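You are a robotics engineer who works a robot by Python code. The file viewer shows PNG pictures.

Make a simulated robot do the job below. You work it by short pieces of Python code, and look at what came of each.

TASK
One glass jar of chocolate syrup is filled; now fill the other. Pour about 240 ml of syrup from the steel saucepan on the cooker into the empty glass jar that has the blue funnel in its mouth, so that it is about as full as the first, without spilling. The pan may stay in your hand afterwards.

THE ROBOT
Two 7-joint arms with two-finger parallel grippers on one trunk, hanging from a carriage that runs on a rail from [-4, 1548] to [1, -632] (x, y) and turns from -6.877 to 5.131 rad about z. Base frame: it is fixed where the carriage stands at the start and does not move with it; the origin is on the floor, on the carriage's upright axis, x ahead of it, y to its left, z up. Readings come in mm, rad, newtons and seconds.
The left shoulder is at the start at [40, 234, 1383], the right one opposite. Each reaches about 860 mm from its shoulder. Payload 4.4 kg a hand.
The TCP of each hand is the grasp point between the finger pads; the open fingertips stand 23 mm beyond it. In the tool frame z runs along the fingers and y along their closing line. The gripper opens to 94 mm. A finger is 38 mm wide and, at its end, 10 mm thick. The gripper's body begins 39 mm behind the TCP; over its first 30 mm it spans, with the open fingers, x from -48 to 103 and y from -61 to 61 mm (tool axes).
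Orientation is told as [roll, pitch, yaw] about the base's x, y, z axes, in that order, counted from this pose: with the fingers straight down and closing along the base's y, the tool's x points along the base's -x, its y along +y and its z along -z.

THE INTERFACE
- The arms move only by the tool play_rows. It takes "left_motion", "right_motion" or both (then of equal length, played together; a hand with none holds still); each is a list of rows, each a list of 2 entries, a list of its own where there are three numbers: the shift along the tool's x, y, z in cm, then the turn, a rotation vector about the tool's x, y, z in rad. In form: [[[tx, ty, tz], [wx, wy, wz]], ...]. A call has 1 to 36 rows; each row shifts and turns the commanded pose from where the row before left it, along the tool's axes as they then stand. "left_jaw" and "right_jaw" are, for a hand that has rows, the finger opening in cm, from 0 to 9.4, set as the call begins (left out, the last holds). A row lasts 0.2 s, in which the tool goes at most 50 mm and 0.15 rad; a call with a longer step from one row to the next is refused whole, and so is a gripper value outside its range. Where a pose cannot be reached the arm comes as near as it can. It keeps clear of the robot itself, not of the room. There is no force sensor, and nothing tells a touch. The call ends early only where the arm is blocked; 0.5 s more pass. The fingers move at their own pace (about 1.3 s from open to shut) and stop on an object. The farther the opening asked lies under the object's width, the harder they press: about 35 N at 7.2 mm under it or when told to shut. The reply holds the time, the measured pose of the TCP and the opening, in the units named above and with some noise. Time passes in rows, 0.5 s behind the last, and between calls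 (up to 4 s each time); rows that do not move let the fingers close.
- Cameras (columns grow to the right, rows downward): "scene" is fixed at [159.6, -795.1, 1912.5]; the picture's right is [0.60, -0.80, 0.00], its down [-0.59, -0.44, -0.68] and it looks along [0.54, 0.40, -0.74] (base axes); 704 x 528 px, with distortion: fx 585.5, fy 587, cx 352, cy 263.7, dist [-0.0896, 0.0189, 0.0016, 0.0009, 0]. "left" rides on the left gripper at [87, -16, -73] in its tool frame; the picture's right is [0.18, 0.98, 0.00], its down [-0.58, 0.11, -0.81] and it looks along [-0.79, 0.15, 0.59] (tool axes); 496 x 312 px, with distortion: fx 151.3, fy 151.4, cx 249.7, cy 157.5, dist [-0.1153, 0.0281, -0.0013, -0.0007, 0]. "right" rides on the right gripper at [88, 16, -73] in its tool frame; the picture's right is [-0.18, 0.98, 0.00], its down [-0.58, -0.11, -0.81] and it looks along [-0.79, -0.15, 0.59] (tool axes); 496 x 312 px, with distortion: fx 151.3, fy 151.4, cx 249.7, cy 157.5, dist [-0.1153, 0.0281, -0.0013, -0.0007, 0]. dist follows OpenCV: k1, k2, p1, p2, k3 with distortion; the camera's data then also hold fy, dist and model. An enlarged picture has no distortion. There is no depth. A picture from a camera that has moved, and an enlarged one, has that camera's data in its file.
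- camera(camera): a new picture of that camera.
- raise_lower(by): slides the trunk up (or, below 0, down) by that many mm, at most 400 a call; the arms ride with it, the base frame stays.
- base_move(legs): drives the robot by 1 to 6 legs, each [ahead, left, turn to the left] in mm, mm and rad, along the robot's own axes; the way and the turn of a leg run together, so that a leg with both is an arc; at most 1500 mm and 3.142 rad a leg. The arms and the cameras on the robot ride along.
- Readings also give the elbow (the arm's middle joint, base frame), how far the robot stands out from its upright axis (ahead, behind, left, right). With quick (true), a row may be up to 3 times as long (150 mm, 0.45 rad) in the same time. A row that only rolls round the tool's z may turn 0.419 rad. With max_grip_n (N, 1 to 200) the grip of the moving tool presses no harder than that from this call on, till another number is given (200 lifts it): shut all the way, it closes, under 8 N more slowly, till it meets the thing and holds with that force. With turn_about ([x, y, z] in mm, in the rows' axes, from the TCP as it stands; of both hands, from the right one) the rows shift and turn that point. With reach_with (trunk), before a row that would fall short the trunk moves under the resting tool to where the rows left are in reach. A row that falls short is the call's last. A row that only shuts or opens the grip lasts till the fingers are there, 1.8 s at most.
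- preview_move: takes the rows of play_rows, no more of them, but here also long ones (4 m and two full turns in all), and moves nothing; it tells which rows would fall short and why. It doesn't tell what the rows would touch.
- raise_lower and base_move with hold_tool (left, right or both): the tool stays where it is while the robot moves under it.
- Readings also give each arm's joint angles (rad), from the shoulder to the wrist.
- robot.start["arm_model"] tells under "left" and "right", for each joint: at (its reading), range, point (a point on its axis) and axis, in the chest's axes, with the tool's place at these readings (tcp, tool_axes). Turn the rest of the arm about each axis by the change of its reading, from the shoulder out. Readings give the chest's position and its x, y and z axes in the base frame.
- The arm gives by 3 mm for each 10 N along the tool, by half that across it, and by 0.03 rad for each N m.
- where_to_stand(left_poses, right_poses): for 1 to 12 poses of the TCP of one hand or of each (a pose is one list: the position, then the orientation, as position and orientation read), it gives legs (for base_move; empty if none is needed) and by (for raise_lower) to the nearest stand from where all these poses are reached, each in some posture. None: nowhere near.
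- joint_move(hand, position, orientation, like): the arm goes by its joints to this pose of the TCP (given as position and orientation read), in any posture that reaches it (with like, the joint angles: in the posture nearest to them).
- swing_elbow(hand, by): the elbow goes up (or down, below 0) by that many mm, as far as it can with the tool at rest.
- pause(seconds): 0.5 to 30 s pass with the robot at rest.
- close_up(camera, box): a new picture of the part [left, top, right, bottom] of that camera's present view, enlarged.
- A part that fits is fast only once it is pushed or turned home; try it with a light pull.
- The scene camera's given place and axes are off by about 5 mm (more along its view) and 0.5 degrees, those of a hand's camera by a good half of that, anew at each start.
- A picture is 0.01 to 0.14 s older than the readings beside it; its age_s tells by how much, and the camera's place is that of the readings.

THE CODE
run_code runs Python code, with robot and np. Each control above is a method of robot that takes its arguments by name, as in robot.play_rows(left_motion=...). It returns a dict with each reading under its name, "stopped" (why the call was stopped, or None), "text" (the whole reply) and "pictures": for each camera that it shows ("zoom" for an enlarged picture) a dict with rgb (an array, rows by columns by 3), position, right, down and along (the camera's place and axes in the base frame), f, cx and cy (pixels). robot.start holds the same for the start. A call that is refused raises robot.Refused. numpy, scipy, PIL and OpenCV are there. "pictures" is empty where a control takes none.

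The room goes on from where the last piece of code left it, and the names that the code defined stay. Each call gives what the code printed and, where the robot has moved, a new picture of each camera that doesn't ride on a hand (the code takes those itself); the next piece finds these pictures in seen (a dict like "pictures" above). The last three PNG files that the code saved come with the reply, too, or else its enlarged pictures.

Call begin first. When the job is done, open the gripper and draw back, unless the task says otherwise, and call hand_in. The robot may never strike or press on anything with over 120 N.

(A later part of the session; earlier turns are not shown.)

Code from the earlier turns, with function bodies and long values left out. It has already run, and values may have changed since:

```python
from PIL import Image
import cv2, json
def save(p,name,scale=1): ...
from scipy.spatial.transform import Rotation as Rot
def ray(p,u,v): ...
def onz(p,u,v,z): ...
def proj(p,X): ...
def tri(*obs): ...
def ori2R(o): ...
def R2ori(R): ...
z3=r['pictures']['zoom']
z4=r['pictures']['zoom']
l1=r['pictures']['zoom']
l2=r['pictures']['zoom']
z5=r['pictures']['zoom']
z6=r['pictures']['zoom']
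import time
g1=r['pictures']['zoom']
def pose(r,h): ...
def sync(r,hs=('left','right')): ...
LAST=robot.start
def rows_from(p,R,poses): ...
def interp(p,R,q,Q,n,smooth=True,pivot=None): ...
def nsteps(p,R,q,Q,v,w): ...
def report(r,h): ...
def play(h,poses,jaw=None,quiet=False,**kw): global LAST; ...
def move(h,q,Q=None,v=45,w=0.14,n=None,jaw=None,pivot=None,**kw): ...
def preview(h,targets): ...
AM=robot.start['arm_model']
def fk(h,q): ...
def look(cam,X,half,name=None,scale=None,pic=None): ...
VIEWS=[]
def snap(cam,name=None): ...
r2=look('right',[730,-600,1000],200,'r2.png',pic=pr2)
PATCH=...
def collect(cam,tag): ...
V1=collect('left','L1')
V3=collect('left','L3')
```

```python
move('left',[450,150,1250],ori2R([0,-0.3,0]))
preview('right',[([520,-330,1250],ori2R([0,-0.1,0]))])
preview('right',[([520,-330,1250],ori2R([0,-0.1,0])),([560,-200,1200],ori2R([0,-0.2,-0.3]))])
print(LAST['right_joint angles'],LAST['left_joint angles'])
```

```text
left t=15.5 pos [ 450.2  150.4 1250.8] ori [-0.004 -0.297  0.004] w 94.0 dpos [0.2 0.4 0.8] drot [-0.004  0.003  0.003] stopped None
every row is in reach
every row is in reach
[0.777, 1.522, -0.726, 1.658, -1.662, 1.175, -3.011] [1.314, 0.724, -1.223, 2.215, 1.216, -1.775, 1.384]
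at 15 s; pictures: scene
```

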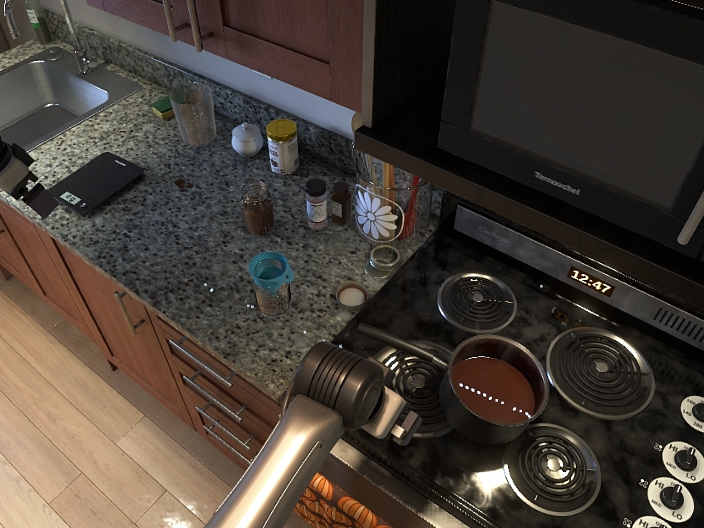

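```python
move('right',[520,-330,1250],ori2R([0,-0.1,0])); W1=collect('right','R1')
move('right',[560,-200,1200],ori2R([0,-0.2,-0.3])); W2=collect('right','R2')
preview('right',[([600,-430,1220],ori2R([0,-0.2,-0.9]))])
save(W1['pic'],'a.png',2); save(W2['pic'],'b.png',2); save(W2['z'][13],'c.png',2)
```

```text
right t=17.8 pos [ 520.1 -330.8 1250. ] ori [-0.003 -0.1    0.   ] w 93.9 dpos [ 0.1 -0.8  0. ] drot [-0.003 -0.    -0.   ] stopped None
R1 [0, 1, 2, 3, 4, 6, 7, 8, 9, 10, 11, 12, 13]
right t=20.1 pos [ 560.3 -200.6 1201.2] ori [ 0.002 -0.2   -0.297] w 93.9 dpos [ 0.3 -0.6  1.2] drot [ 0.002 -0.001  0.003] stopped None
R2 [1, 2, 4, 6, 7, 8, 9, 10, 11, 12, 13]
every row is in reach
at 21 s; pictures: scene, a.png, b.png, c.png
```

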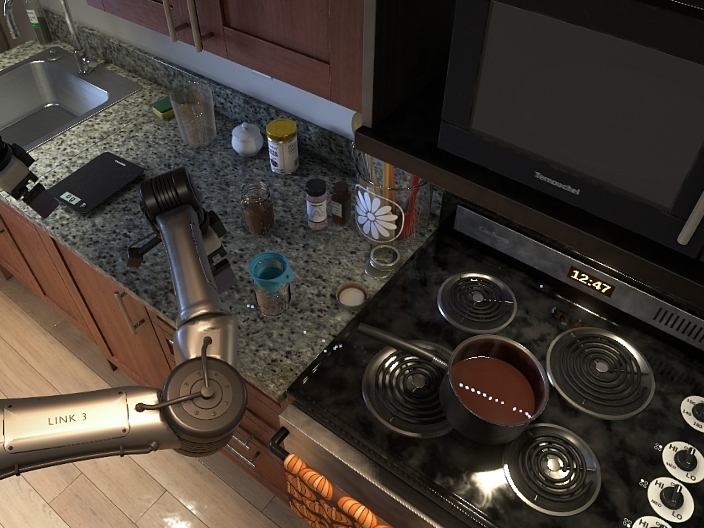

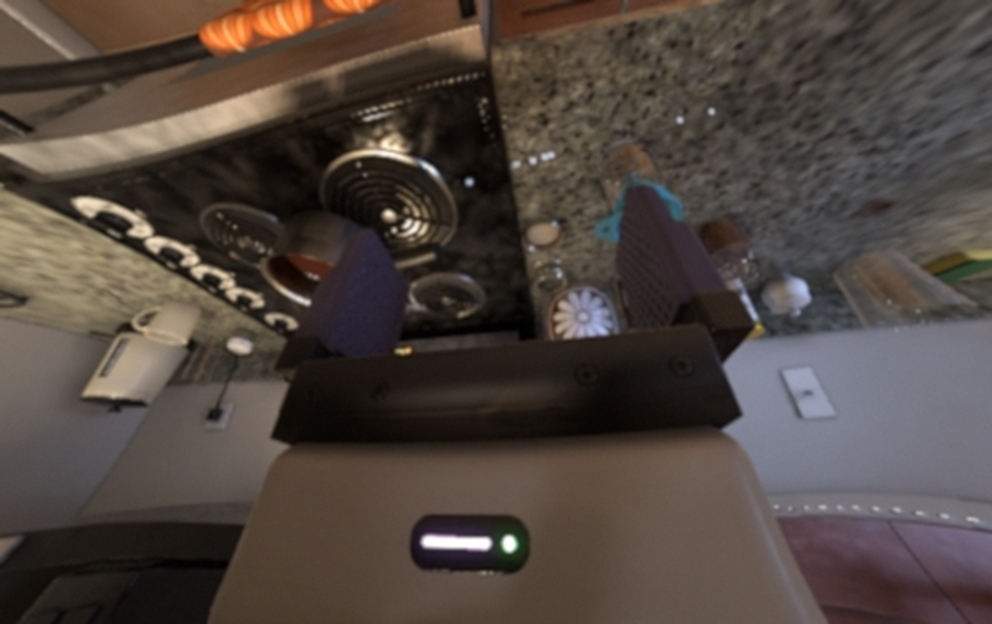

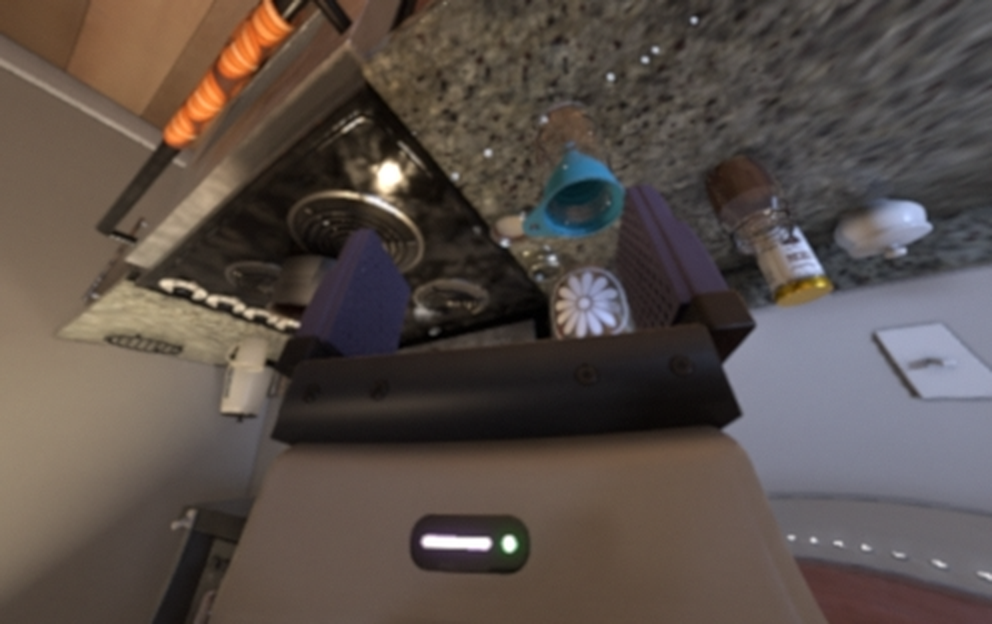

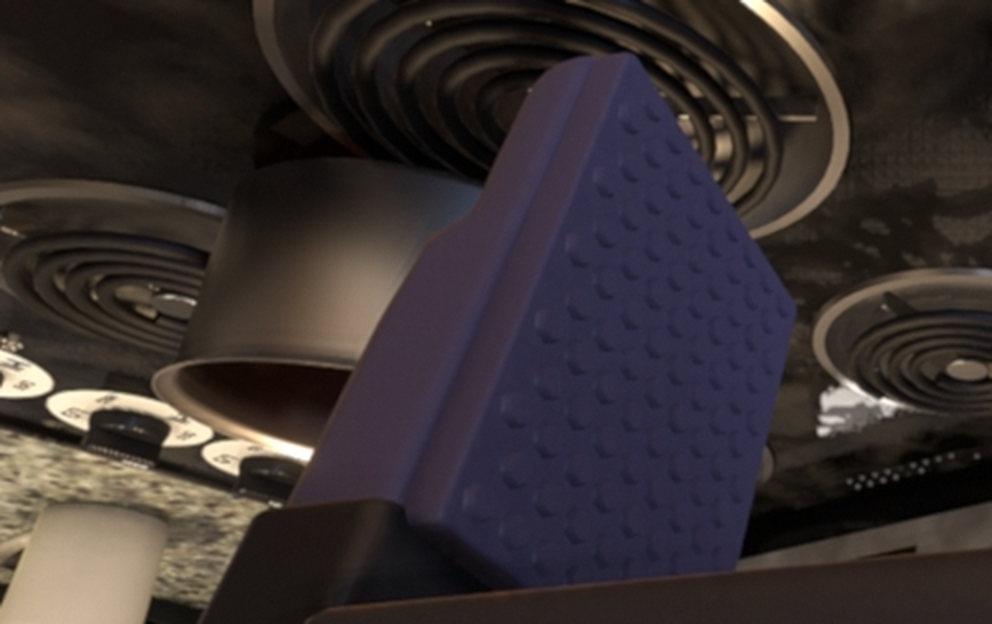

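```python
move('right',[600,-430,1220],ori2R([0,-0.2,-0.9])); W3=collect('right','R3')
def ortho(p,c,half,z,res=0.5):
    g=np.arange(-half,half,res)
    xx,yy=np.meshgrid(c[0]+g,c[1]+g)
    uv=proj(p,np.stack([xx.ravel(),yy.ravel(),np.full(xx.size,z)],1)).astype(np.float32)
    return cv2.remap(p['rgb'],uv[:,0].reshape(xx.shape),uv[:,1].reshape(xx.shape),cv2.INTER_LINEAR)
rowsim=[]
for i in (0,1,2,3,4):
    rowsim.append(np.hstack([cv2.resize(ortho(V['z'][i],PATCH[i],70,912),(140,140),interpolation=cv2.INTER_AREA) if i in V['z'] else np.zeros((140,140,3),np.uint8) for V in VIEWS]))
Image.fromarray(np.vstack(rowsim)).save('o.png')
print([V['tag'] for V in VIEWS])
save(W3['pic'],'a.png',2); save(W3['z'][13],'c.png',2)
```

```text
right t=22.8 pos [ 600.8 -430.9 1219.9] ori [ 0.002 -0.204 -0.898] w 93.9 dpos [ 0.8 -0.9 -0.1] drot [-0.002 -0.004  0.002] stopped None
R3 [6, 7, 8, 9, 12, 13]
['S', 'L0', 'R0', 'L1', 'L2', 'L3', 'R1', 'R2', 'R3']
at 23 s; pictures: scene, o.png, a.png, c.png
```

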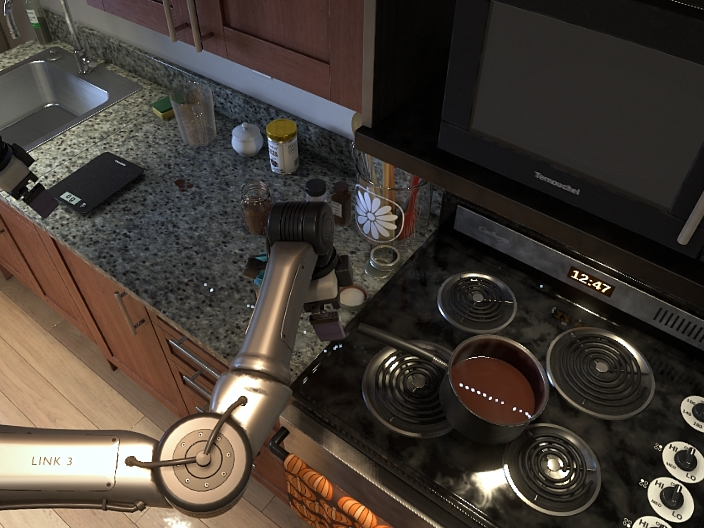

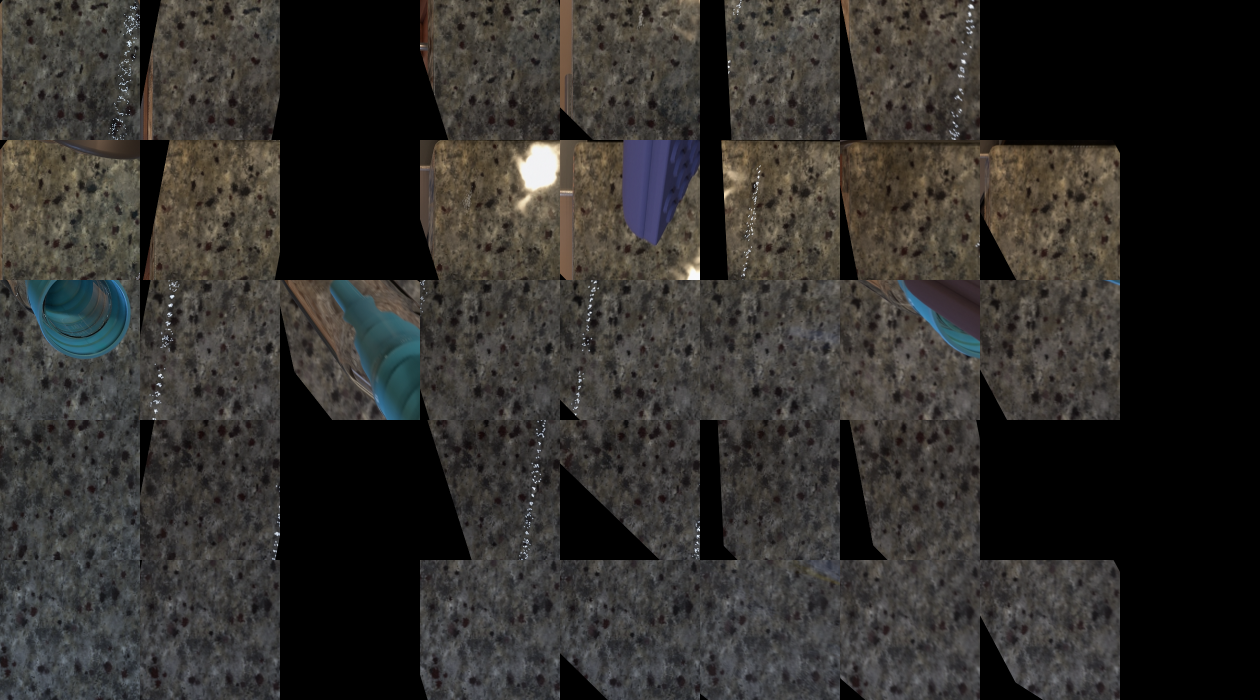

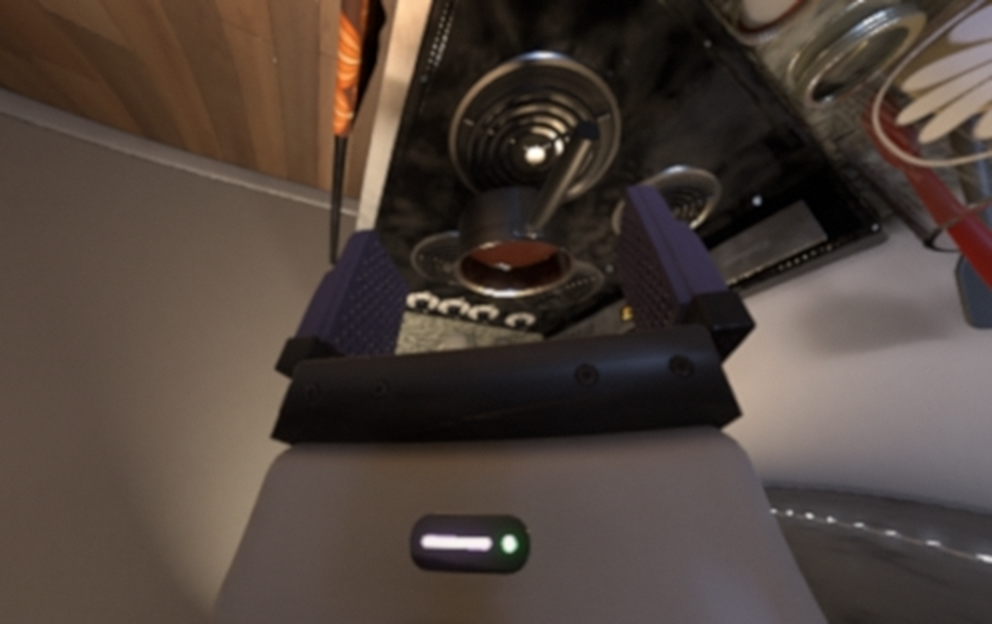

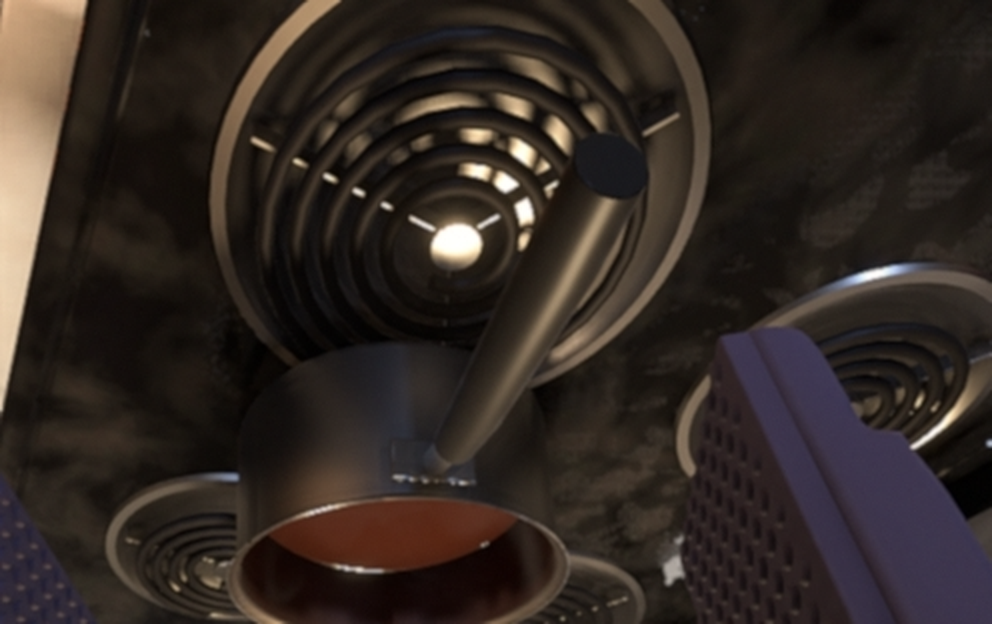

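```python
def prep(im):
    g=cv2.cvtColor(im,cv2.COLOR_RGB2GRAY).astype(np.float32)
    g=np.minimum(g,np.percentile(g,93))
    return cv2.GaussianBlur(g,(0,0),1.5)-cv2.GaussianBlur(g,(0,0),14)
OBS=[] # (view idx, pic, u, v, point id)
ZC=912
for i in range(6):
  for k,(dx,dy) in enumerate([(-20,-25),(25,-25),(-20,25),(25,25)]):
    c=np.array(PATCH[i][:2],float)+[dx,dy]
    ref=VIEWS[1]
    T=prep(ortho(ref['z'][i],c,50,ZC))[60:140,60:140]
    o=[]
    for vi,V in enumerate(VIEWS):
        if i not in V['z']: continue
        I=prep(ortho(V['z'][i],c,45,ZC))
        m=cv2.matchTemplate(I,T,cv2.TM_CCOEFF_NORMED); _,mx,_,(x,y)=cv2.minMaxLoc(m)
        if mx<0.75 or not(0<x<m.shape[1]-1 and 0<y<m.shape[0]-1): continue
        sx=0.5*(m[y,x-1]-m[y,x+1])/(m[y,x-1]-2*m[y,x]+m[y,x+1]); sy=0.5*(m[y-1,x]-m[y+1,x])/(m[y-1,x]-2*m[y,x]+m[y+1,x])
        X=np.r_[c+(np.array([x+sx,y+sy])-50)*0.5,ZC]
        u,v=proj(V['z'][i],X)[0]; o.append((vi,V['z'][i],u,v,('c',i,k)))
    if len(o)>=3: OBS+=o
print(len(OBS))
rowsim=[]
for i in (6,7,8,9):
    rowsim.append(np.hstack([ortho(V['z'][i],PATCH[i],35,930) if i in V['z'] else np.zeros((140,140,3),np.uint8) for V in VIEWS]))
im=np.vstack(rowsim); im=np.clip(im.astype(float)*1.6,0,255).astype(np.uint8)
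Image.fromarray(im).save('o.png')
```

```text
125
at 23 s; pictures: o.png
```

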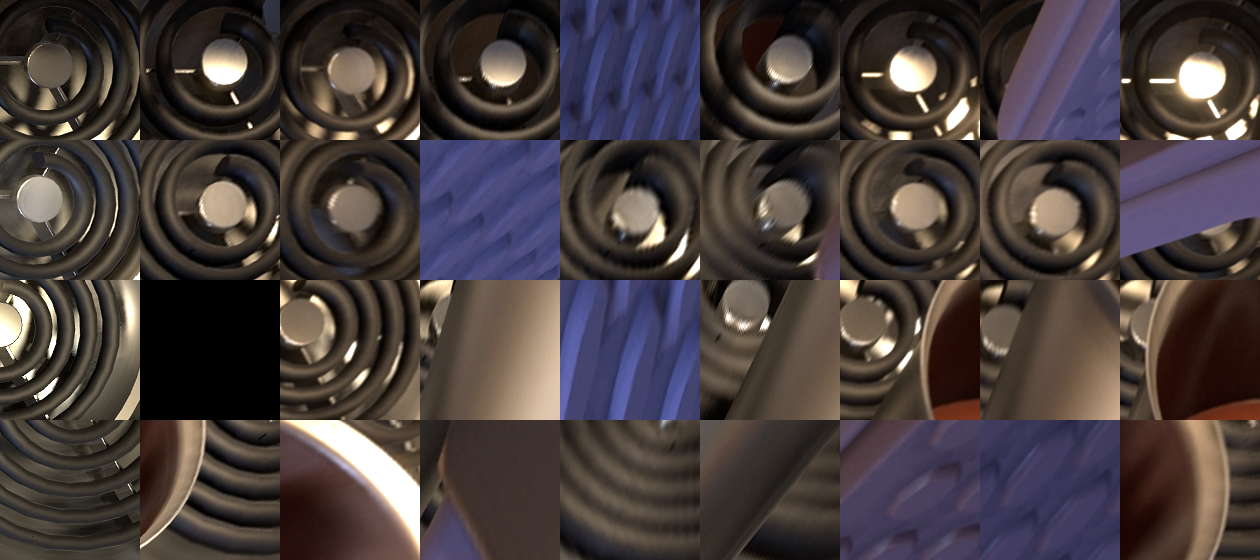

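```python
from scipy.optimize import least_squares
man={6:{0:(49,65),1:(84,62),2:(71,70),3:(83,62),5:(89,59),6:(73,68),8:(82,75)},7:{0:(39,59),1:(83,63),2:(69,68),4:(76,70),5:(85,61),6:(75,65),7:(76,68)},8:{0:(-1,44),2:(21,43),5:(46,19),6:(24,42),7:(21,47)}}
OB2=list(OBS)
for i,d in man.items():
    for vi,(x,y) in d.items():
        X=np.r_[np.array(PATCH[i][:2])+(np.array([x,y])-70)*0.5,930]
        z=VIEWS[vi]['z'][i];u,v=proj(z,X)[0];OB2.append((vi,z,u,v,('b',i)))
OB2+=[(0,z3,425,244,('h',)),(1,l1,157,204,('h',)),(5,VIEWS[5]['z'][10],357/2,508/2,('h',))]
OB2+=[(1,l2,264,145,('t',)),(8,VIEWS[8]['z'][13],610/2,166/2,('t',)),(0,z5,50,103,('t',))]
ids=sorted(set(o[4] for o in OB2),key=str); idx={k:i for i,k in enumerate(ids)}
def camR(p): return np.stack([p['right'],p['down'],p['along']],1)
X0=np.array([tri(*[(o[1],o[2],o[3]) for o in OB2 if o[4]==k])[0] for k in ids])
dirs=[camR(o[1]).T@ray(o[1],o[2],o[3])[1] for o in OB2]
CI={'scene':0,'left':1,'right':2};NV=len(VIEWS)
def res(x):
    m=x[:18].reshape(3,6);pv=x[18:18+6*NV].reshape(NV,6);zc=x[18+6*NV];X=x[19+6*NV:].reshape(-1,3)
    out=[];cams=[]
    for vi,V in enumerate(VIEWS):
        c=m[CI[V['cam']]]+(pv[vi] if vi else 0);R=camR(V['pic'])
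        cams.append((V['pic']['position']+R@c[:3],R@Rot.from_rotvec(c[3:]/1000).as_matrix()))
    for o,d in zip(OB2,dirs):
        p,R=cams[o[0]];e=R.T@(X[idx[o[4]]]-p);n=np.linalg.norm(e)
        out.append(np.cross(e,d)/(0.4 if o[4][0]=='c' else 0.7))
    out=np.concatenate(out)
    pri=[m[0]/[5,5,10,9,9,9],m[1]/[3,3,4,5,5,5],m[2]/[3,3,4,5,5,5],(pv/[0.7,0.7,0.7,2,2,2]).ravel(),np.array([(X[idx[k]][2]-zc)/0.2 for k in ids if k[0]=='c'])]
    return np.concatenate([out]+pri)
x0=np.r_[np.zeros(18+6*NV),912,X0.ravel()]
sol=least_squares(res,x0,loss='soft_l1',f_scale=2)
x=sol.x;MOUNT=x[:18].reshape(3,6);print(MOUNT);print(x[18:18+6*NV].reshape(NV,6));ZC=x[18+6*NV];print('counter',ZC)
XX=x[19+6*NV:].reshape(-1,3)
for k in ids:
    if k[0]!='c':print(k,XX[idx[k]])
rr=res(x)[:3*len(OB2)].reshape(-1,3);print(np.sqrt((rr**2).sum(1).mean()),np.sort(np.linalg.norm(rr,axis=1))[-8:])
```

```text
[[  4.858  -5.116 -10.305   7.328   1.072  -7.026]
 [  1.811   0.302  -0.723  -3.994  -2.272   2.99 ]
 [ -0.326   2.415   5.705  -0.689  -0.907  -3.089]]
[[-0.     0.     0.     0.    -0.     0.   ]
 [-0.005 -0.1    0.187 -1.099 -0.789  0.641]
 [ 0.101 -0.031 -0.084 -0.688  0.493 -0.423]
 [ 0.184 -0.029  0.044  0.315  0.449 -0.421]
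 [ 0.235 -0.395  0.148 -0.114  1.076 -0.567]
 [-0.324  0.566 -0.416  0.267 -1.106  0.823]
 [ 0.277 -0.064 -0.064  0.293 -0.539 -0.744]
 [-0.392  0.294  0.343 -0.301  0.103  0.789]
 [-0.013 -0.071 -0.042  0.582 -0.203 -0.094]]
counter 911.6734212839776
('b', 6) [ 726.459 -546.302  931.372]
('b', 7) [ 986.293 -535.532  931.707]
('b', 8) [ 727.426 -831.66   931.335]
('h',) [ 710.446 -231.35  1042.383]
('t',) [ 679.237 -431.876 1067.914]
0.30886587160672896 [0.614 0.627 0.737 0.759 0.764 0.791 1.178 1.297]
at 23 s; pictures: none, as the robot has not moved
```

```python
def fix(p,cam,extra=None):
    if p.get('fixed'): return p
    c=MOUNT[CI[cam]]+(0 if extra is None else extra);R=camR(p);q=dict(p)
    R2=R@Rot.from_rotvec(c[3:]/1000).as_matrix()
    q['position']=p['position']+R@c[:3];q['right'],q['down'],q['along']=R2.T;q['fixed']=True
    return q
PV=x[18:18+6*NV].reshape(NV,6)
def VZ(vi,i): return fix(VIEWS[vi]['z'][i],VIEWS[vi]['cam'],PV[vi])
def circ(c,r,n=(0,0,1),N=120):
    n=np.array(n,float);n/=np.linalg.norm(n);a=np.cross(n,[1,0,0]) if abs(n[0])<0.9 else np.cross(n,[0,1,0]);a/=np.linalg.norm(a);b=np.cross(n,a)
    t=np.linspace(0,2*np.pi,N);return np.array(c)+r*(np.outer(np.cos(t),a)+np.outer(np.sin(t),b))
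def overlay(p,curves,scale=2,gain=1.0,cols=None,name=None):
    im=cv2.resize(np.clip(p['rgb']*float(gain),0,255).astype(np.uint8),None,fx=scale,fy=scale,interpolation=cv2.INTER_CUBIC)
    C=[(0,255,0),(255,255,0),(255,0,255),(0,255,255),(255,80,80),(255,255,255)]
    for i,c in enumerate(curves):
        for u,v in (proj(p,c)+0.5)*scale-0.5:
            if abs(u)<1e4 and abs(v)<1e4: cv2.circle(im,(int(round(u)),int(round(v))),1 if len(c)>3 else 3,C[i%6],-1)
    if name: Image.fromarray(im).save(name)
    return im
def fitcirc(obs,x0,fixed=None):
    # horizontal circle; obs list of (pic,[(u,v)..])
    def f(x):
        x=np.array(x)
        if fixed: 
            for k,v in fixed.items(): x[k]=v
        o=[]
        for p,pts in obs:
            uv=proj(p,circ(x[:3],x[3],N=2000)); s=np.linalg.norm(x[:3]-p['position'])/p['f']
            for q in pts: o.append(np.min(np.linalg.norm(uv-q,axis=1))*s)
        return np.array(o)
    s=least_squares(f,x0,diff_step=1e-4);xx=s.x.copy()
    if fixed:
        for k,v in fixed.items(): xx[k]=v
    return xx,np.sqrt(np.mean(s.fun**2))
Z6=fix(z6,'scene');R2_=fix(r2,'right',PV[2]);Z3=fix(z3,'scene');Z4=fix(z4,'scene');Z5=fix(z5,'scene')
h=lambda pts:[(u/2,v/2) for u,v in pts]
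rim,e=fitcirc([(Z6,[(156,185),(310,41),(575,262),(420,419),(200,84),(500,124),(240,345),(540,370)]),(R2_,h([(157,410),(330,329),(537,445),(370,529)])),(VZ(8,13),h([(228,590),(400,497),(570,578)]))],[750,-675,1030,88]);print('rim',rim,e)
lev,e=fitcirc([(Z6,[(290,132),(200,152),(400,158),(480,225),(515,320)]),(R2_,h([(350,433),(250,410),(450,412),(205,372)])),(VZ(8,13),h([(390,572),(300,556),(480,548)]))],[750,-675,980,80],{0:rim[0],1:rim[1]});print('level',lev,e)
bot,e=fitcirc([(Z6,[(350,498),(250,468),(160,390),(420,485)]),(R2_,h([(330,141),(240,162),(440,165)])),(VZ(8,13),h([(400,343),(300,365)]))],[750,-675,930,80],{0:rim[0],1:rim[1]});print('bottom',bot,e)
cs=[circ(c[:3],c[3]) for c in (rim,lev,bot)]
overlay(Z6,cs,1,1.3,name='a.png');overlay(R2_,cs,2,1.3,name='b.png')
fun,e=fitcirc([(Z3,[(197,190),(320,96),(240,125),(400,122),(230,250)]),(VZ(3,10),h([(500,365),(716,510),(600,585),(660,425)])),(VZ(5,10),h([(697,530),(600,561),(560,465)]))],[705,-185,1042,38]);print('funnel',fun,e)
overlay(VZ(5,10),[circ(fun[:3],fun[3])],2,name='c.png')
```

```text
rim [ 766.874 -680.498 1027.59    91.114] 3.8213485842860235
level [ 766.874 -680.498  958.643   85.014] 3.867610721525512
bottom [ 766.874 -680.498  930.655   83.211] 1.644859016597148
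funnel [ 710.373 -180.925 1040.866   41.151] 1.2190447884068092
at 23 s; pictures: a.png, b.png, c.png
```

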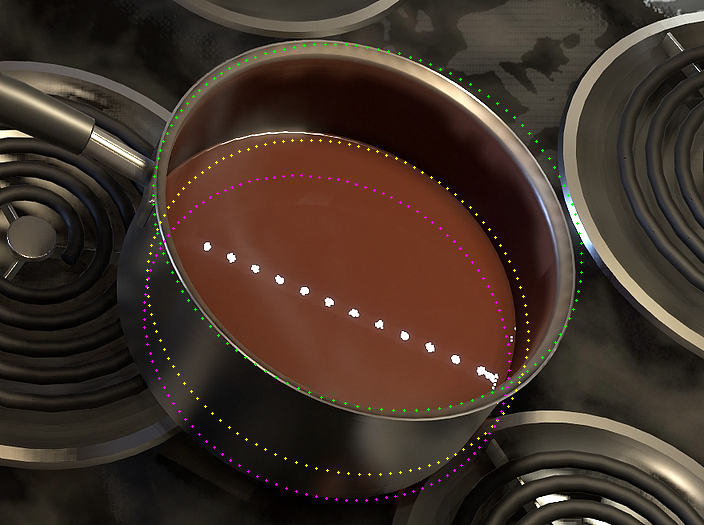

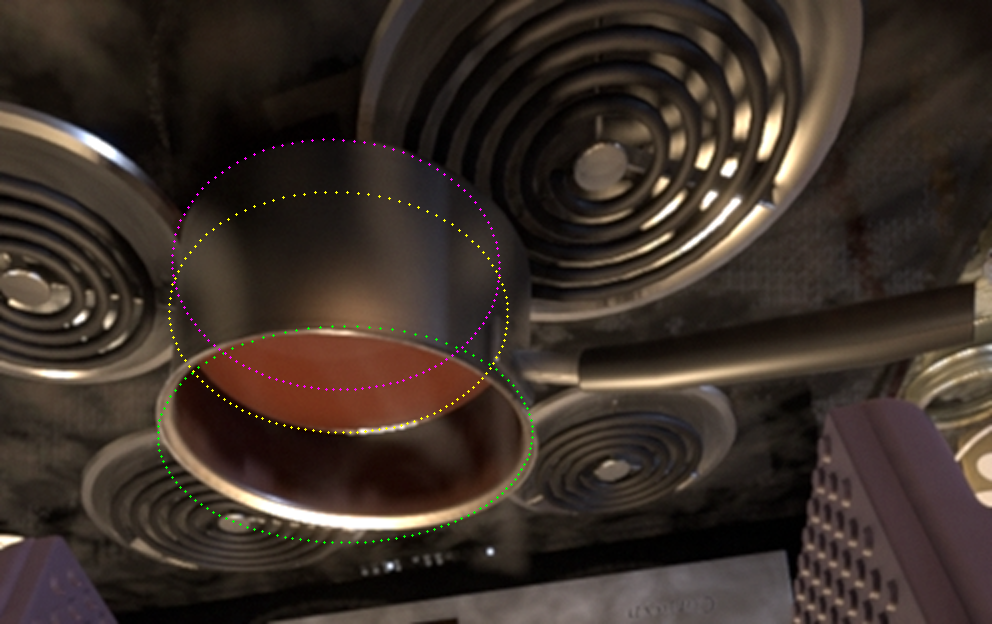

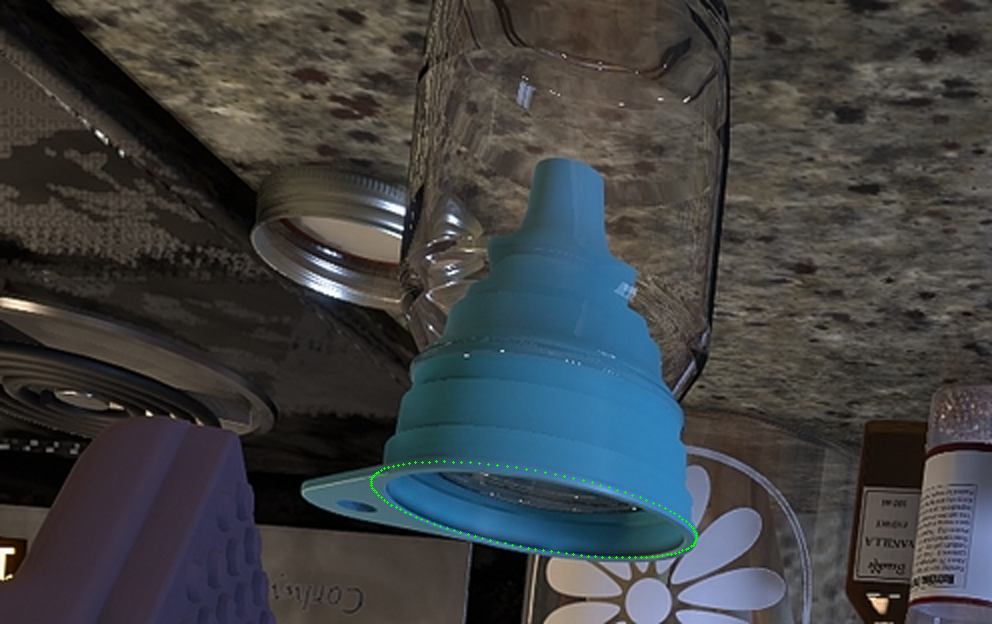

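```python
def fitcirc3(obs,x0,r=None):
    def f(x):
        o=[]
        for p,pts in obs:
            uv=proj(p,circ(x[:3],x[3] if r is None else r,(x[4]/100,x[5]/100,1),N=4000)); s=np.linalg.norm(x[:3]-p['position'])/p['f']
            for q in pts: o.append(np.min(np.linalg.norm(uv-q,axis=1))*s)
        return np.array(o)
    from scipy.optimize import approx_fprime
    def J(x): return np.stack([(f(x+0.15*e)-f(x-0.15*e))/0.3 for e in np.eye(6)],1)
    def g(x):
        o=[]
        c=x[:3];n=np.array([x[4]/100,x[5]/100,1]);n/=np.linalg.norm(n)
        for p,pts in obs:
            P=circ(c,x[3] if r is None else r,n,N=721);uv=proj(p,P); s=np.linalg.norm(c-p['position'])/p['f']
            for q in pts:
                i=np.argmin(np.linalg.norm(uv[:-1]-q,axis=1));t=uv[(i+1)%720]-uv[i-1 if i else 719];t/=np.linalg.norm(t);d=q-uv[i]
                o.append((t[0]*d[1]-t[1]*d[0])*s)
        return np.array(o)
    s=least_squares(g,x0,x_scale=1,diff_step=None)
    return s.x,s.fun
obsr=[(Z6,[(156,185),(310,41),(575,262),(420,419),(200,84),(500,124),(240,345),(540,370)]),(R2_,h([(157,410),(330,329),(537,445),(370,529)])),(VZ(8,13),h([(228,590),(400,497),(570,578)])),(VZ(2,12),[(120,183),(397,205),(245,122),(275,267)])]
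rim,e=fitcirc3(obsr,[765,-680,1028,90,1,-3]);print(rim,e)
n=np.array([rim[4]/100,rim[5]/100,1]);n/=np.linalg.norm(n)
cs=[circ(rim[:3],rim[3],n),circ(rim[:3]-n*60,rim[3]-6,n),circ(rim[:3]-n*95,rim[3]-6,n)]
overlay(Z6,cs,1,1.3,name='a.png');overlay(R2_,cs,2,1.3,name='b.png');overlay(VZ(5,12),cs,2,1.5,name='c.png')
```

```text
[ 769.962 -680.196 1021.823   92.794    4.608  -11.641] [-0.36  -0.772 -0.094  0.1   -1.483 -2.452 -1.645  0.167  0.196  0.227
  0.704  1.331  0.511  0.038  1.944  0.184  0.799  0.507  0.315]
at 23 s; pictures: a.png, b.png, c.png
```

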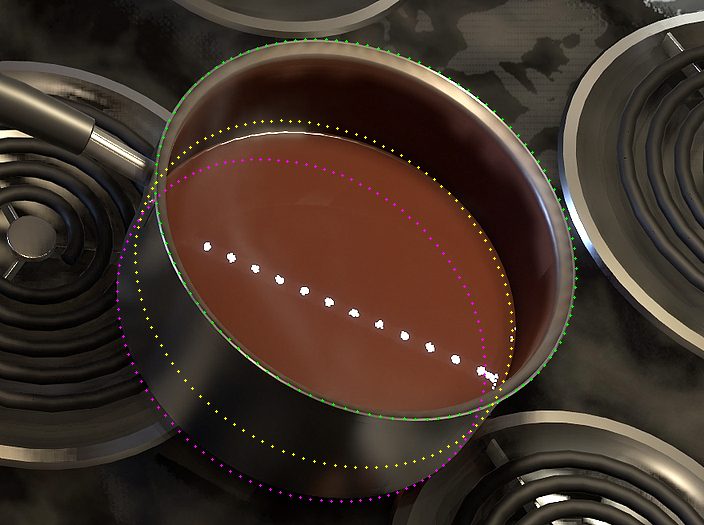

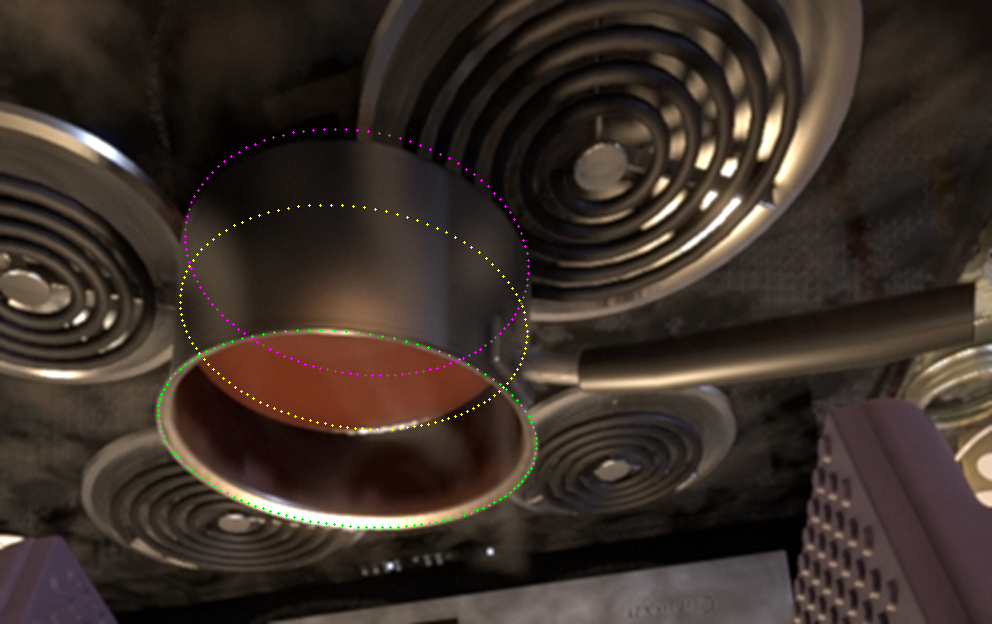

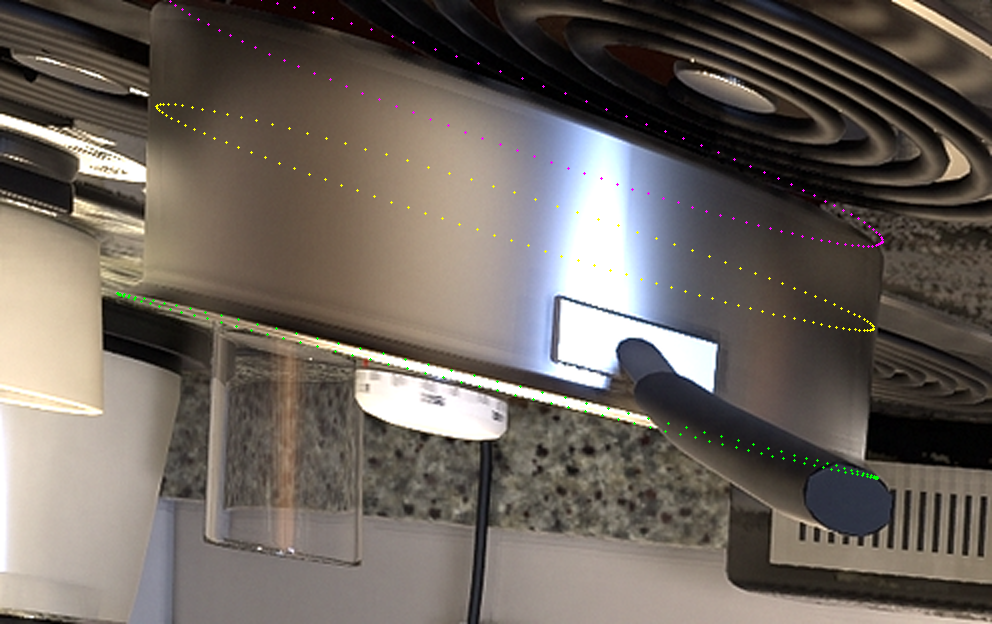

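```python
PC=rim[:3].copy();PN=n.copy()
def hitcyl(p,u,v,c,n,r,far=True):
    o,d=ray(p,u,v);o2=o-c;o2=o2-n*(o2@n);d2=d-n*(d@n)
    t=np.roots([d2@d2,2*o2@d2,o2@o2-r*r]);t=np.real(t).max() if far else np.real(t).min();return o+d*t
for r_ in (84,86):
  print([round(hitcyl(p,u,v,PC,PN,r_)[2],1) for p,pts in [(Z6,[(290,132),(200,152),(400,158),(480,225),(515,320)]),(R2_,h([(350,433),(250,410),(450,412)])),(VZ(8,13),h([(390,572),(300,556),(480,548)]))] for u,v in pts])
root=tri((Z5,482,278),(R2_,580/2,369/2),(VZ(2,13),143,188));print('root',root)
tip=tri((Z5,50,103),(R2_,975/2,311/2),(VZ(8,13),305,83),(VZ(5,12),848/2,500/2));print('tip',tip)
root=root[0];tip=tip[0]
HD=(tip-root);HL=np.linalg.norm(HD);HD/=HL;print(HD,HL,np.degrees(np.arctan2(HD[1],HD[0])),np.degrees(np.arcsin(HD[2])))
HS=np.cross(HD,[0,0,1]);HS/=np.linalg.norm(HS);HU=np.cross(HS,HD);print(HS,HU)
print('pan centre rel root',(PC-root)@HD,(PC-root)@HS,(PC-root)@HU,' normal',PN@HD,PN@HS,PN@HU)
cs=[np.vstack([circ(root+HD*s,11,HD,30) for s in (0,20,40,60,80,100,120,HL)]),np.array([root+HD*s for s in np.linspace(-30,HL,40)])]
overlay(Z5,cs,1,1.5,name='a.png');overlay(R2_,cs,2,1.5,name='b.png');overlay(VZ(8,13),cs,2,1.5,name='c.png')
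```

```text
[np.float64(959.6), np.float64(964.6), np.float64(960.4), np.float64(961.1), np.float64(963.0), np.float64(961.1), np.float64(962.1), np.float64(961.8), np.float64(961.1), np.float64(961.3), np.float64(961.1)]
[np.float64(956.5), np.float64(958.7), np.float64(957.8), np.float64(958.1), np.float64(957.6), np.float64(959.9), np.float64(960.5), np.float64(960.2), np.float64(959.8), np.float64(959.7), np.float64(959.6)]
root (array([ 729.103, -564.838, 1028.725]), [np.float64(1.2040302241307745), np.float64(0.5871931634990851), np.float64(0.8849155825160252)])
tip (array([ 678.954, -431.428, 1068.106]), [np.float64(0.5808694259690943), np.float64(0.8029055977255758), np.float64(0.25725794175831246), np.float64(0.3325718434733083)])
[-0.339  0.902  0.266] 147.8648771280622 110.60133043385503 15.445963221554644
[ 0.936  0.352 -0.   ] [ 0.094 -0.249  0.964]
pan centre rel root -119.77605915061982 -2.3445913256310136 25.935213224403423  normal 0.14454115524669173 0.0021512308381912695 0.9894964510526716
at 23 s; pictures: a.png, b.png, c.png
```

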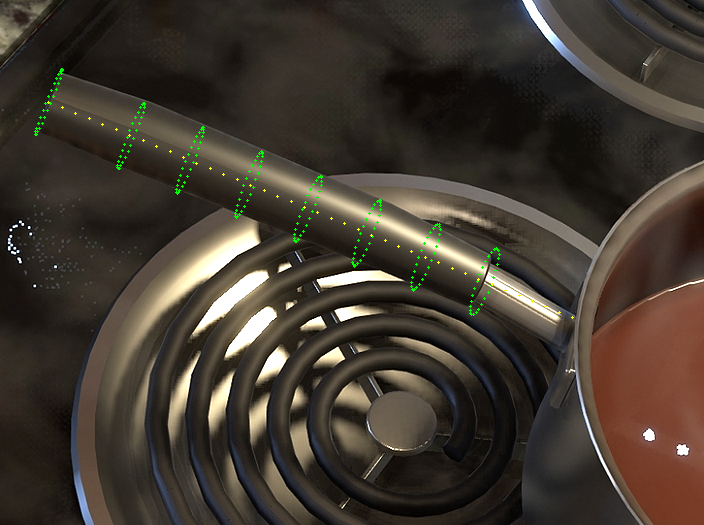

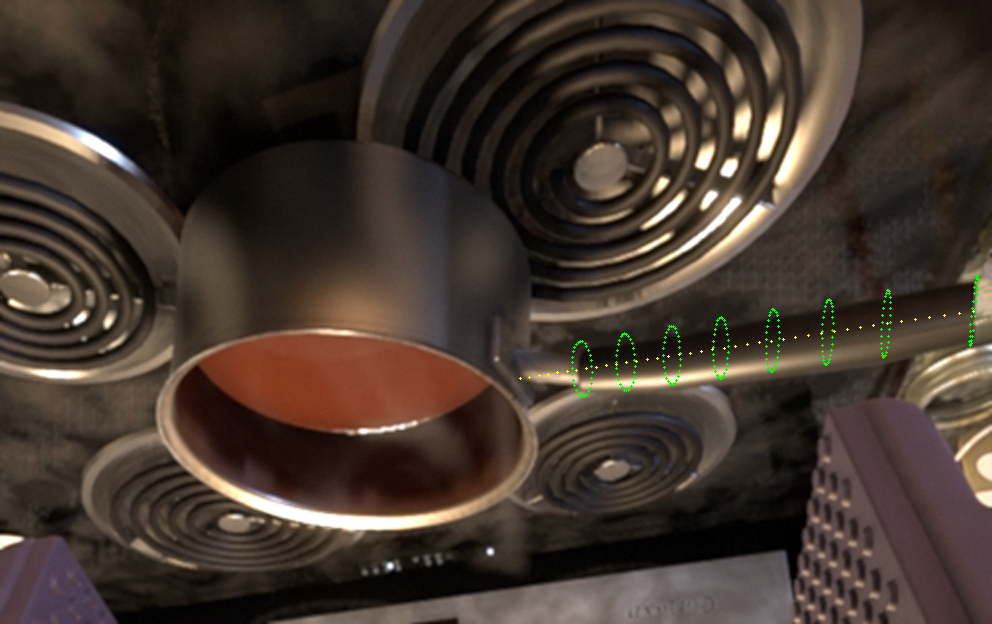

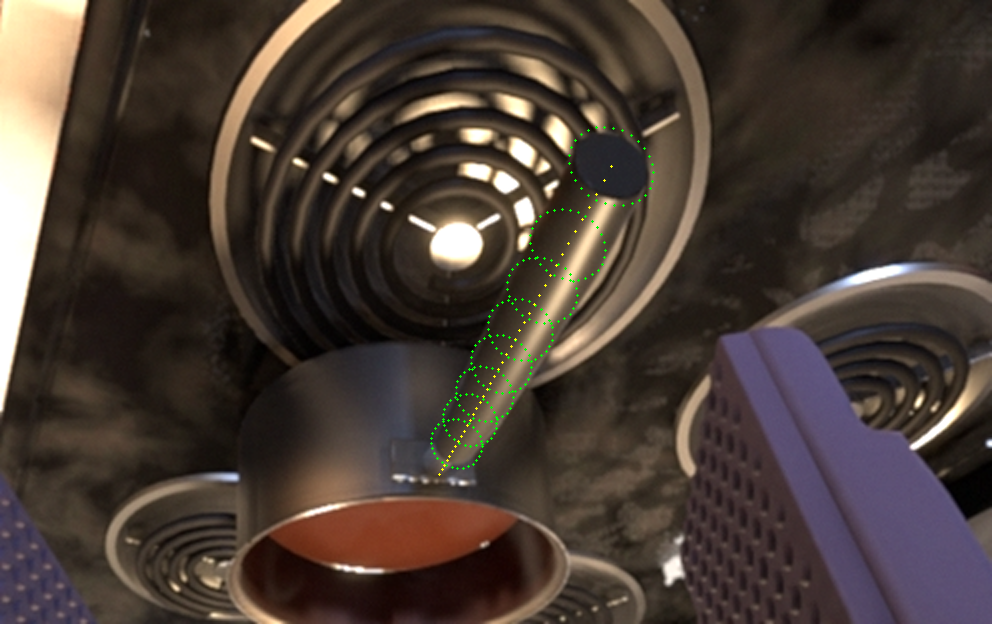

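```python
def totool(pic,P):
    p,R=P;q=dict(pic);q['position']=R.T@(pic['position']-p)
    for k in ('right','down','along'):q[k]=R.T@pic[k]
    return q
V=VIEWS[5];pt=totool(fix(V['pic'],'left'),V['pose']);print(pt['position'],pt['along'])
for u,v in [(305,334),(500,349),(686,366)]: print('rail edge',onz(pt,u/2,v/2,-39))
for u,v in [(376,197),(386,270),(616,238),(585,285)]: print('tip',onz(pt,u/2,v/2,23))
# left gripper in the first scene zoom
G1=totool(fix(g1,'scene'),pose(robot.start,'left'))
def box(xr,yr,zr):
    P=[]
    for a in xr:
        for b in yr: P+=[(a,b,z) for z in np.linspace(*zr,15)]
    for a in xr:
        for c in zr: P+=[(a,y,c) for y in np.linspace(*yr,25)]
    for b in yr:
        for c in zr: P+=[(x_,b,c) for x_ in np.linspace(*xr,20)]
    return np.array(P,float)
overlay(G1,[box((-30,30),(-50,50),(-39,-55)),box((-19,19),(-47,-57),(23,-25))],2,1.8,name='a.png')
im=Image.open('a.png').crop((300,400,1200,1050));im.save('a.png')
```

```text
[ 89.129 -14.368 -73.493] [-0.796  0.149  0.586]
rail edge [ 27.176 -47.058 -39.   ]
rail edge [ 29.128  -2.997 -39.   ]
rail edge [ 28.142  48.562 -39.   ]
tip [ 21.379 -46.953  23.   ]
tip [-16.9   -47.259  23.   ]
tip [19.576 47.432 23.   ]
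tip [-10.228  46.39   23.   ]
at 23 s; pictures: a.png
```

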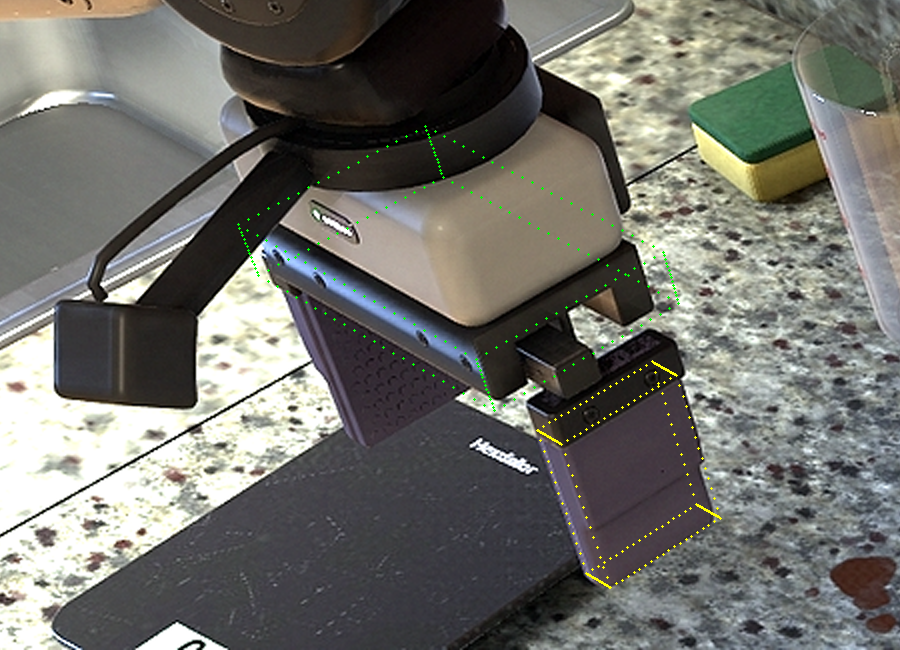

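```python
FUN=fun[:3].copy()
def hc(s): return root+HD*s+HU*4*np.sin(np.pi*s/HL)
Dl=hc(95)-hc(15);Dl/=np.linalg.norm(Dl);Ul=np.cross(HS,Dl)
al=np.radians(45)
zt=-np.cos(al)*Dl-np.sin(al)*Ul;xt=-np.sin(al)*Dl+np.cos(al)*Ul;RG=np.stack([xt,np.cross(zt,xt),zt],1)
PG=hc(15)+Dl*27
print('grasp',PG,R2ori(RG))
fw=-(HD-PN*(HD@PN));fw/=np.linalg.norm(fw)
PAN=dict(c=RG.T@(PC-PG),n=RG.T@PN,f=RG.T@fw);RR=92.5
print(PAN)
def panpose(tilt,az,roll=0):
    # tool orientation for pan tilted forward by tilt, pouring toward azimuth az (deg)
    t=np.radians(tilt);a=np.radians(az);d=np.array([np.cos(a),np.sin(a),0]);up=np.array([0,0,1.])
    f=d*np.cos(t)-up*np.sin(t);n=up*np.cos(t)+d*np.sin(t)
    A=np.stack([f,np.cross(n,f),n],1);B=np.stack([PAN['f'],np.cross(PAN['n'],PAN['f']),PAN['n']],1)
    return A@B.T
def lip_t(): return PAN['c']+RR*PAN['f']
def tcp_for_lip(L,R): return np.array(L)-R@lip_t()
def Rz(a): return Rot.from_euler('z',a).as_matrix()
def ik(h,p,R,q0,ch,wq=0.5):
    cp,cR=ch;pl_=cR.T@(p-cp);Rl=cR.T@R;rg=np.array(AM[h]['range'])
    def f(q):
        a,B,_=fk(h,q)
        m=np.maximum(0,0.35-np.minimum(q-rg[:,0],rg[:,1]-q))
        return np.r_[a-pl_,300*Rot.from_matrix(B@Rl.T).as_rotvec(),wq*(q-q0),3*m]
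    s=least_squares(f,np.clip(q0,rg[:,0]+1e-3,rg[:,1]-1e-3),bounds=(rg[:,0],rg[:,1]),max_nfev=40)
    q=s.x;return q,np.linalg.norm(s.fun[:6]),np.minimum(q-rg[:,0],rg[:,1]-q).min(),cp+cR@fk(h,q)[2][3]
def keyposes(az):
    K=[(PG,RG),(PG+[-40,0,80],RG)]
    R=panpose(5,az);K+=[(np.array([580,-350,1200.]),R),(np.array([580,-100,1200.]),R),(np.array([610,60,1200.]),R)]
    for t in (25,38,52,58):
        R=panpose(t,az);K.append((tcp_for_lip(FUN+[0,0,35]-15*np.array([np.cos(np.radians(az)),np.sin(np.radians(az)),0]),R),R))
    return K
for az in (-69,-50,-30):
    print(az,[ (p.round(0),(p-162*R[:,2]).round(0)) for p,R in keyposes(az)[-3:]])
t0=time.time()
rng=np.random.default_rng(0);rg=np.array(AM['left']['range'])
ch=(np.array([0,-300,1383.]),Rz(-0.6))
sols=[]
for k in range(25):
    q,e,m,el=ik('left',PG,RG,rng.uniform(rg[:,0],rg[:,1]),ch,0.01)
    if e<1: sols.append(q);print(q,round(m,2),el.round(0))
print(time.time()-t0)
```

```text
grasp [ 715.055 -527.465 1041.881] [0.    0.486 1.93 ]
{'c': array([134.085,   2.345,  93.592]), 'n': array([ 0.574, -0.002, -0.819]), 'f': array([ 0.819, -0.   ,  0.574])}
-69 [(array([ 635.,   22., 1233.]), array([ 638.,   14., 1395.])), (array([ 651.,  -19., 1277.]), array([ 667.,  -63., 1432.])), (array([ 659.,  -39., 1293.]), array([ 681.,  -98., 1442.]))]
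-50 [(array([ 573.,  -13., 1233.]), array([ 578.,  -20., 1395.])), (array([ 601.,  -47., 1277.]), array([ 631.,  -83., 1432.])), (array([ 615.,  -64., 1293.]), array([ 656., -112., 1442.]))]
-30 [(array([ 524.,  -70., 1233.]), array([ 531.,  -75., 1395.])), (array([ 562.,  -92., 1277.]), array([ 603., -116., 1432.])), (array([ 581., -103., 1293.]), array([ 636., -135., 1442.]))]
[ 1.031  0.433 -1.025  0.976 -2.03   1.049 -0.221] 0.83 [ 496. -194. 1216.]
[ 0.863  0.265 -0.486  0.976 -2.423  1.259 -0.397] 0.44 [ 457. -227. 1167.]
[ 1.038 -0.357  1.041  0.975  2.601  1.328 -1.167] 0.04 [ 368. -396. 1213.]
[ 1.012  0.422 -0.975  0.976 -2.064  1.069 -0.234] 0.8 [ 493. -196. 1211.]
[ 1.513  0.42  -2.179  0.976 -1.108  0.546 -0.223] 0.39 [ 528. -221. 1345.]
[ 1.038 -0.357  1.041  0.975  2.601  1.328 -1.167] 0.04 [ 368. -396. 1213.]
[ 1.552 -0.31   2.29   0.975  1.723  0.858 -1.516] 0.09 [ 413. -410. 1356.]
[ 1.553 -0.31   2.29   0.976 -1.419 -0.859  1.626] 0.09 [ 413. -410. 1356.]
[ 1.424  0.463 -1.954  0.976 -1.34   0.644 -0.16 ] 0.61 [ 528. -206. 1321.]
1.3291146755218506
at 23 s; pictures: none, as the robot has not moved
```

```python
def track(h,K,q,ch,n=3):
    out=[];q,e,m,el=ik(h,*K[0],q,ch,0.05);out.append((q,e,m,el))
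    for a,b in zip(K[:-1],K[1:]):
        for p,R in interp(*a,*b,n,smooth=False):
            q,e,m,el=ik(h,p,R,q,ch,0.7)
        out.append((q,e,m,el))
    return out
res_=[]
for az in (-69,-45):
  K=keyposes(az)
  for hd in (-0.3,-0.6,-0.9):
    for yb in (-400,-300,-200):
      for dz in (0,100):
        ch=(np.array([0,yb,1383.+dz]),Rz(hd))
        o=track('left',K,np.array([1.2,0.46,-1.5,0.976,-1.7,0.85,-0.18]),ch,2)
        res_.append((az,hd,yb,dz,max(a[1] for a in o),min(a[2] for a in o),o))
for r_ in sorted([r_ for r_ in res_ if r_[4]<1],key=lambda a:-a[5])[:12]: print(r_[:4],round(r_[5],2))
best=sorted([r_ for r_ in res_ if r_[4]<1],key=lambda a:-a[5])[0]
for a in best[6]: print(a[0],round(a[2],2),a[3].round(0))
```

```text
(-69, -0.9, -300, 100) 0.28
(-45, -0.6, -400, 0) 0.27
(-69, -0.9, -200, 100) 0.27
(-69, -0.3, -400, 0) 0.27
(-69, -0.9, -400, 100) 0.26
(-69, -0.9, -200, 0) 0.23
(-69, -0.6, -400, 100) 0.22
(-45, -0.9, -200, 100) 0.22
(-69, -0.6, -400, 0) 0.21
(-69, -0.6, -300, 100) 0.2
(-45, -0.3, -400, 0) 0.2
(-45, -0.6, -400, 100) 0.19
[ 1.004  0.856 -1.498  1.122 -1.752  0.605 -0.019] 1.07 [ 556. -201. 1341.]
[ 1.096  0.998 -1.491  1.477 -1.937  0.756  0.272] 0.92 [ 569. -161. 1380.]
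[ 1.039  1.569 -1.508  2.181 -2.129  0.717  0.526] 0.33 [ 520.   25. 1469.]
[ 1.249  2.156 -1.907  2.102 -1.376  0.488 -0.617] 0.41 [ 356.  157. 1531.]
[ 1.381  2.287 -1.985  1.694 -0.886  0.777 -1.343] 0.28 [ 306.  176. 1513.]
[ 1.062  2.12  -1.853  1.732 -1.178  0.717 -0.95 ] 0.45 [ 376.  142. 1558.]
[ 0.877  2.102 -1.563  1.816 -1.381  0.958 -0.644] 0.46 [ 396.  123. 1587.]
[ 0.76   2.017 -1.278  1.831 -1.494  1.319 -0.444] 0.55 [ 430.  100. 1587.]
[ 0.718  1.954 -1.157  1.814 -1.53   1.494 -0.384] 0.51 [ 448.   88. 1577.]
at 23 s; pictures: none, as the robot has not moved
```

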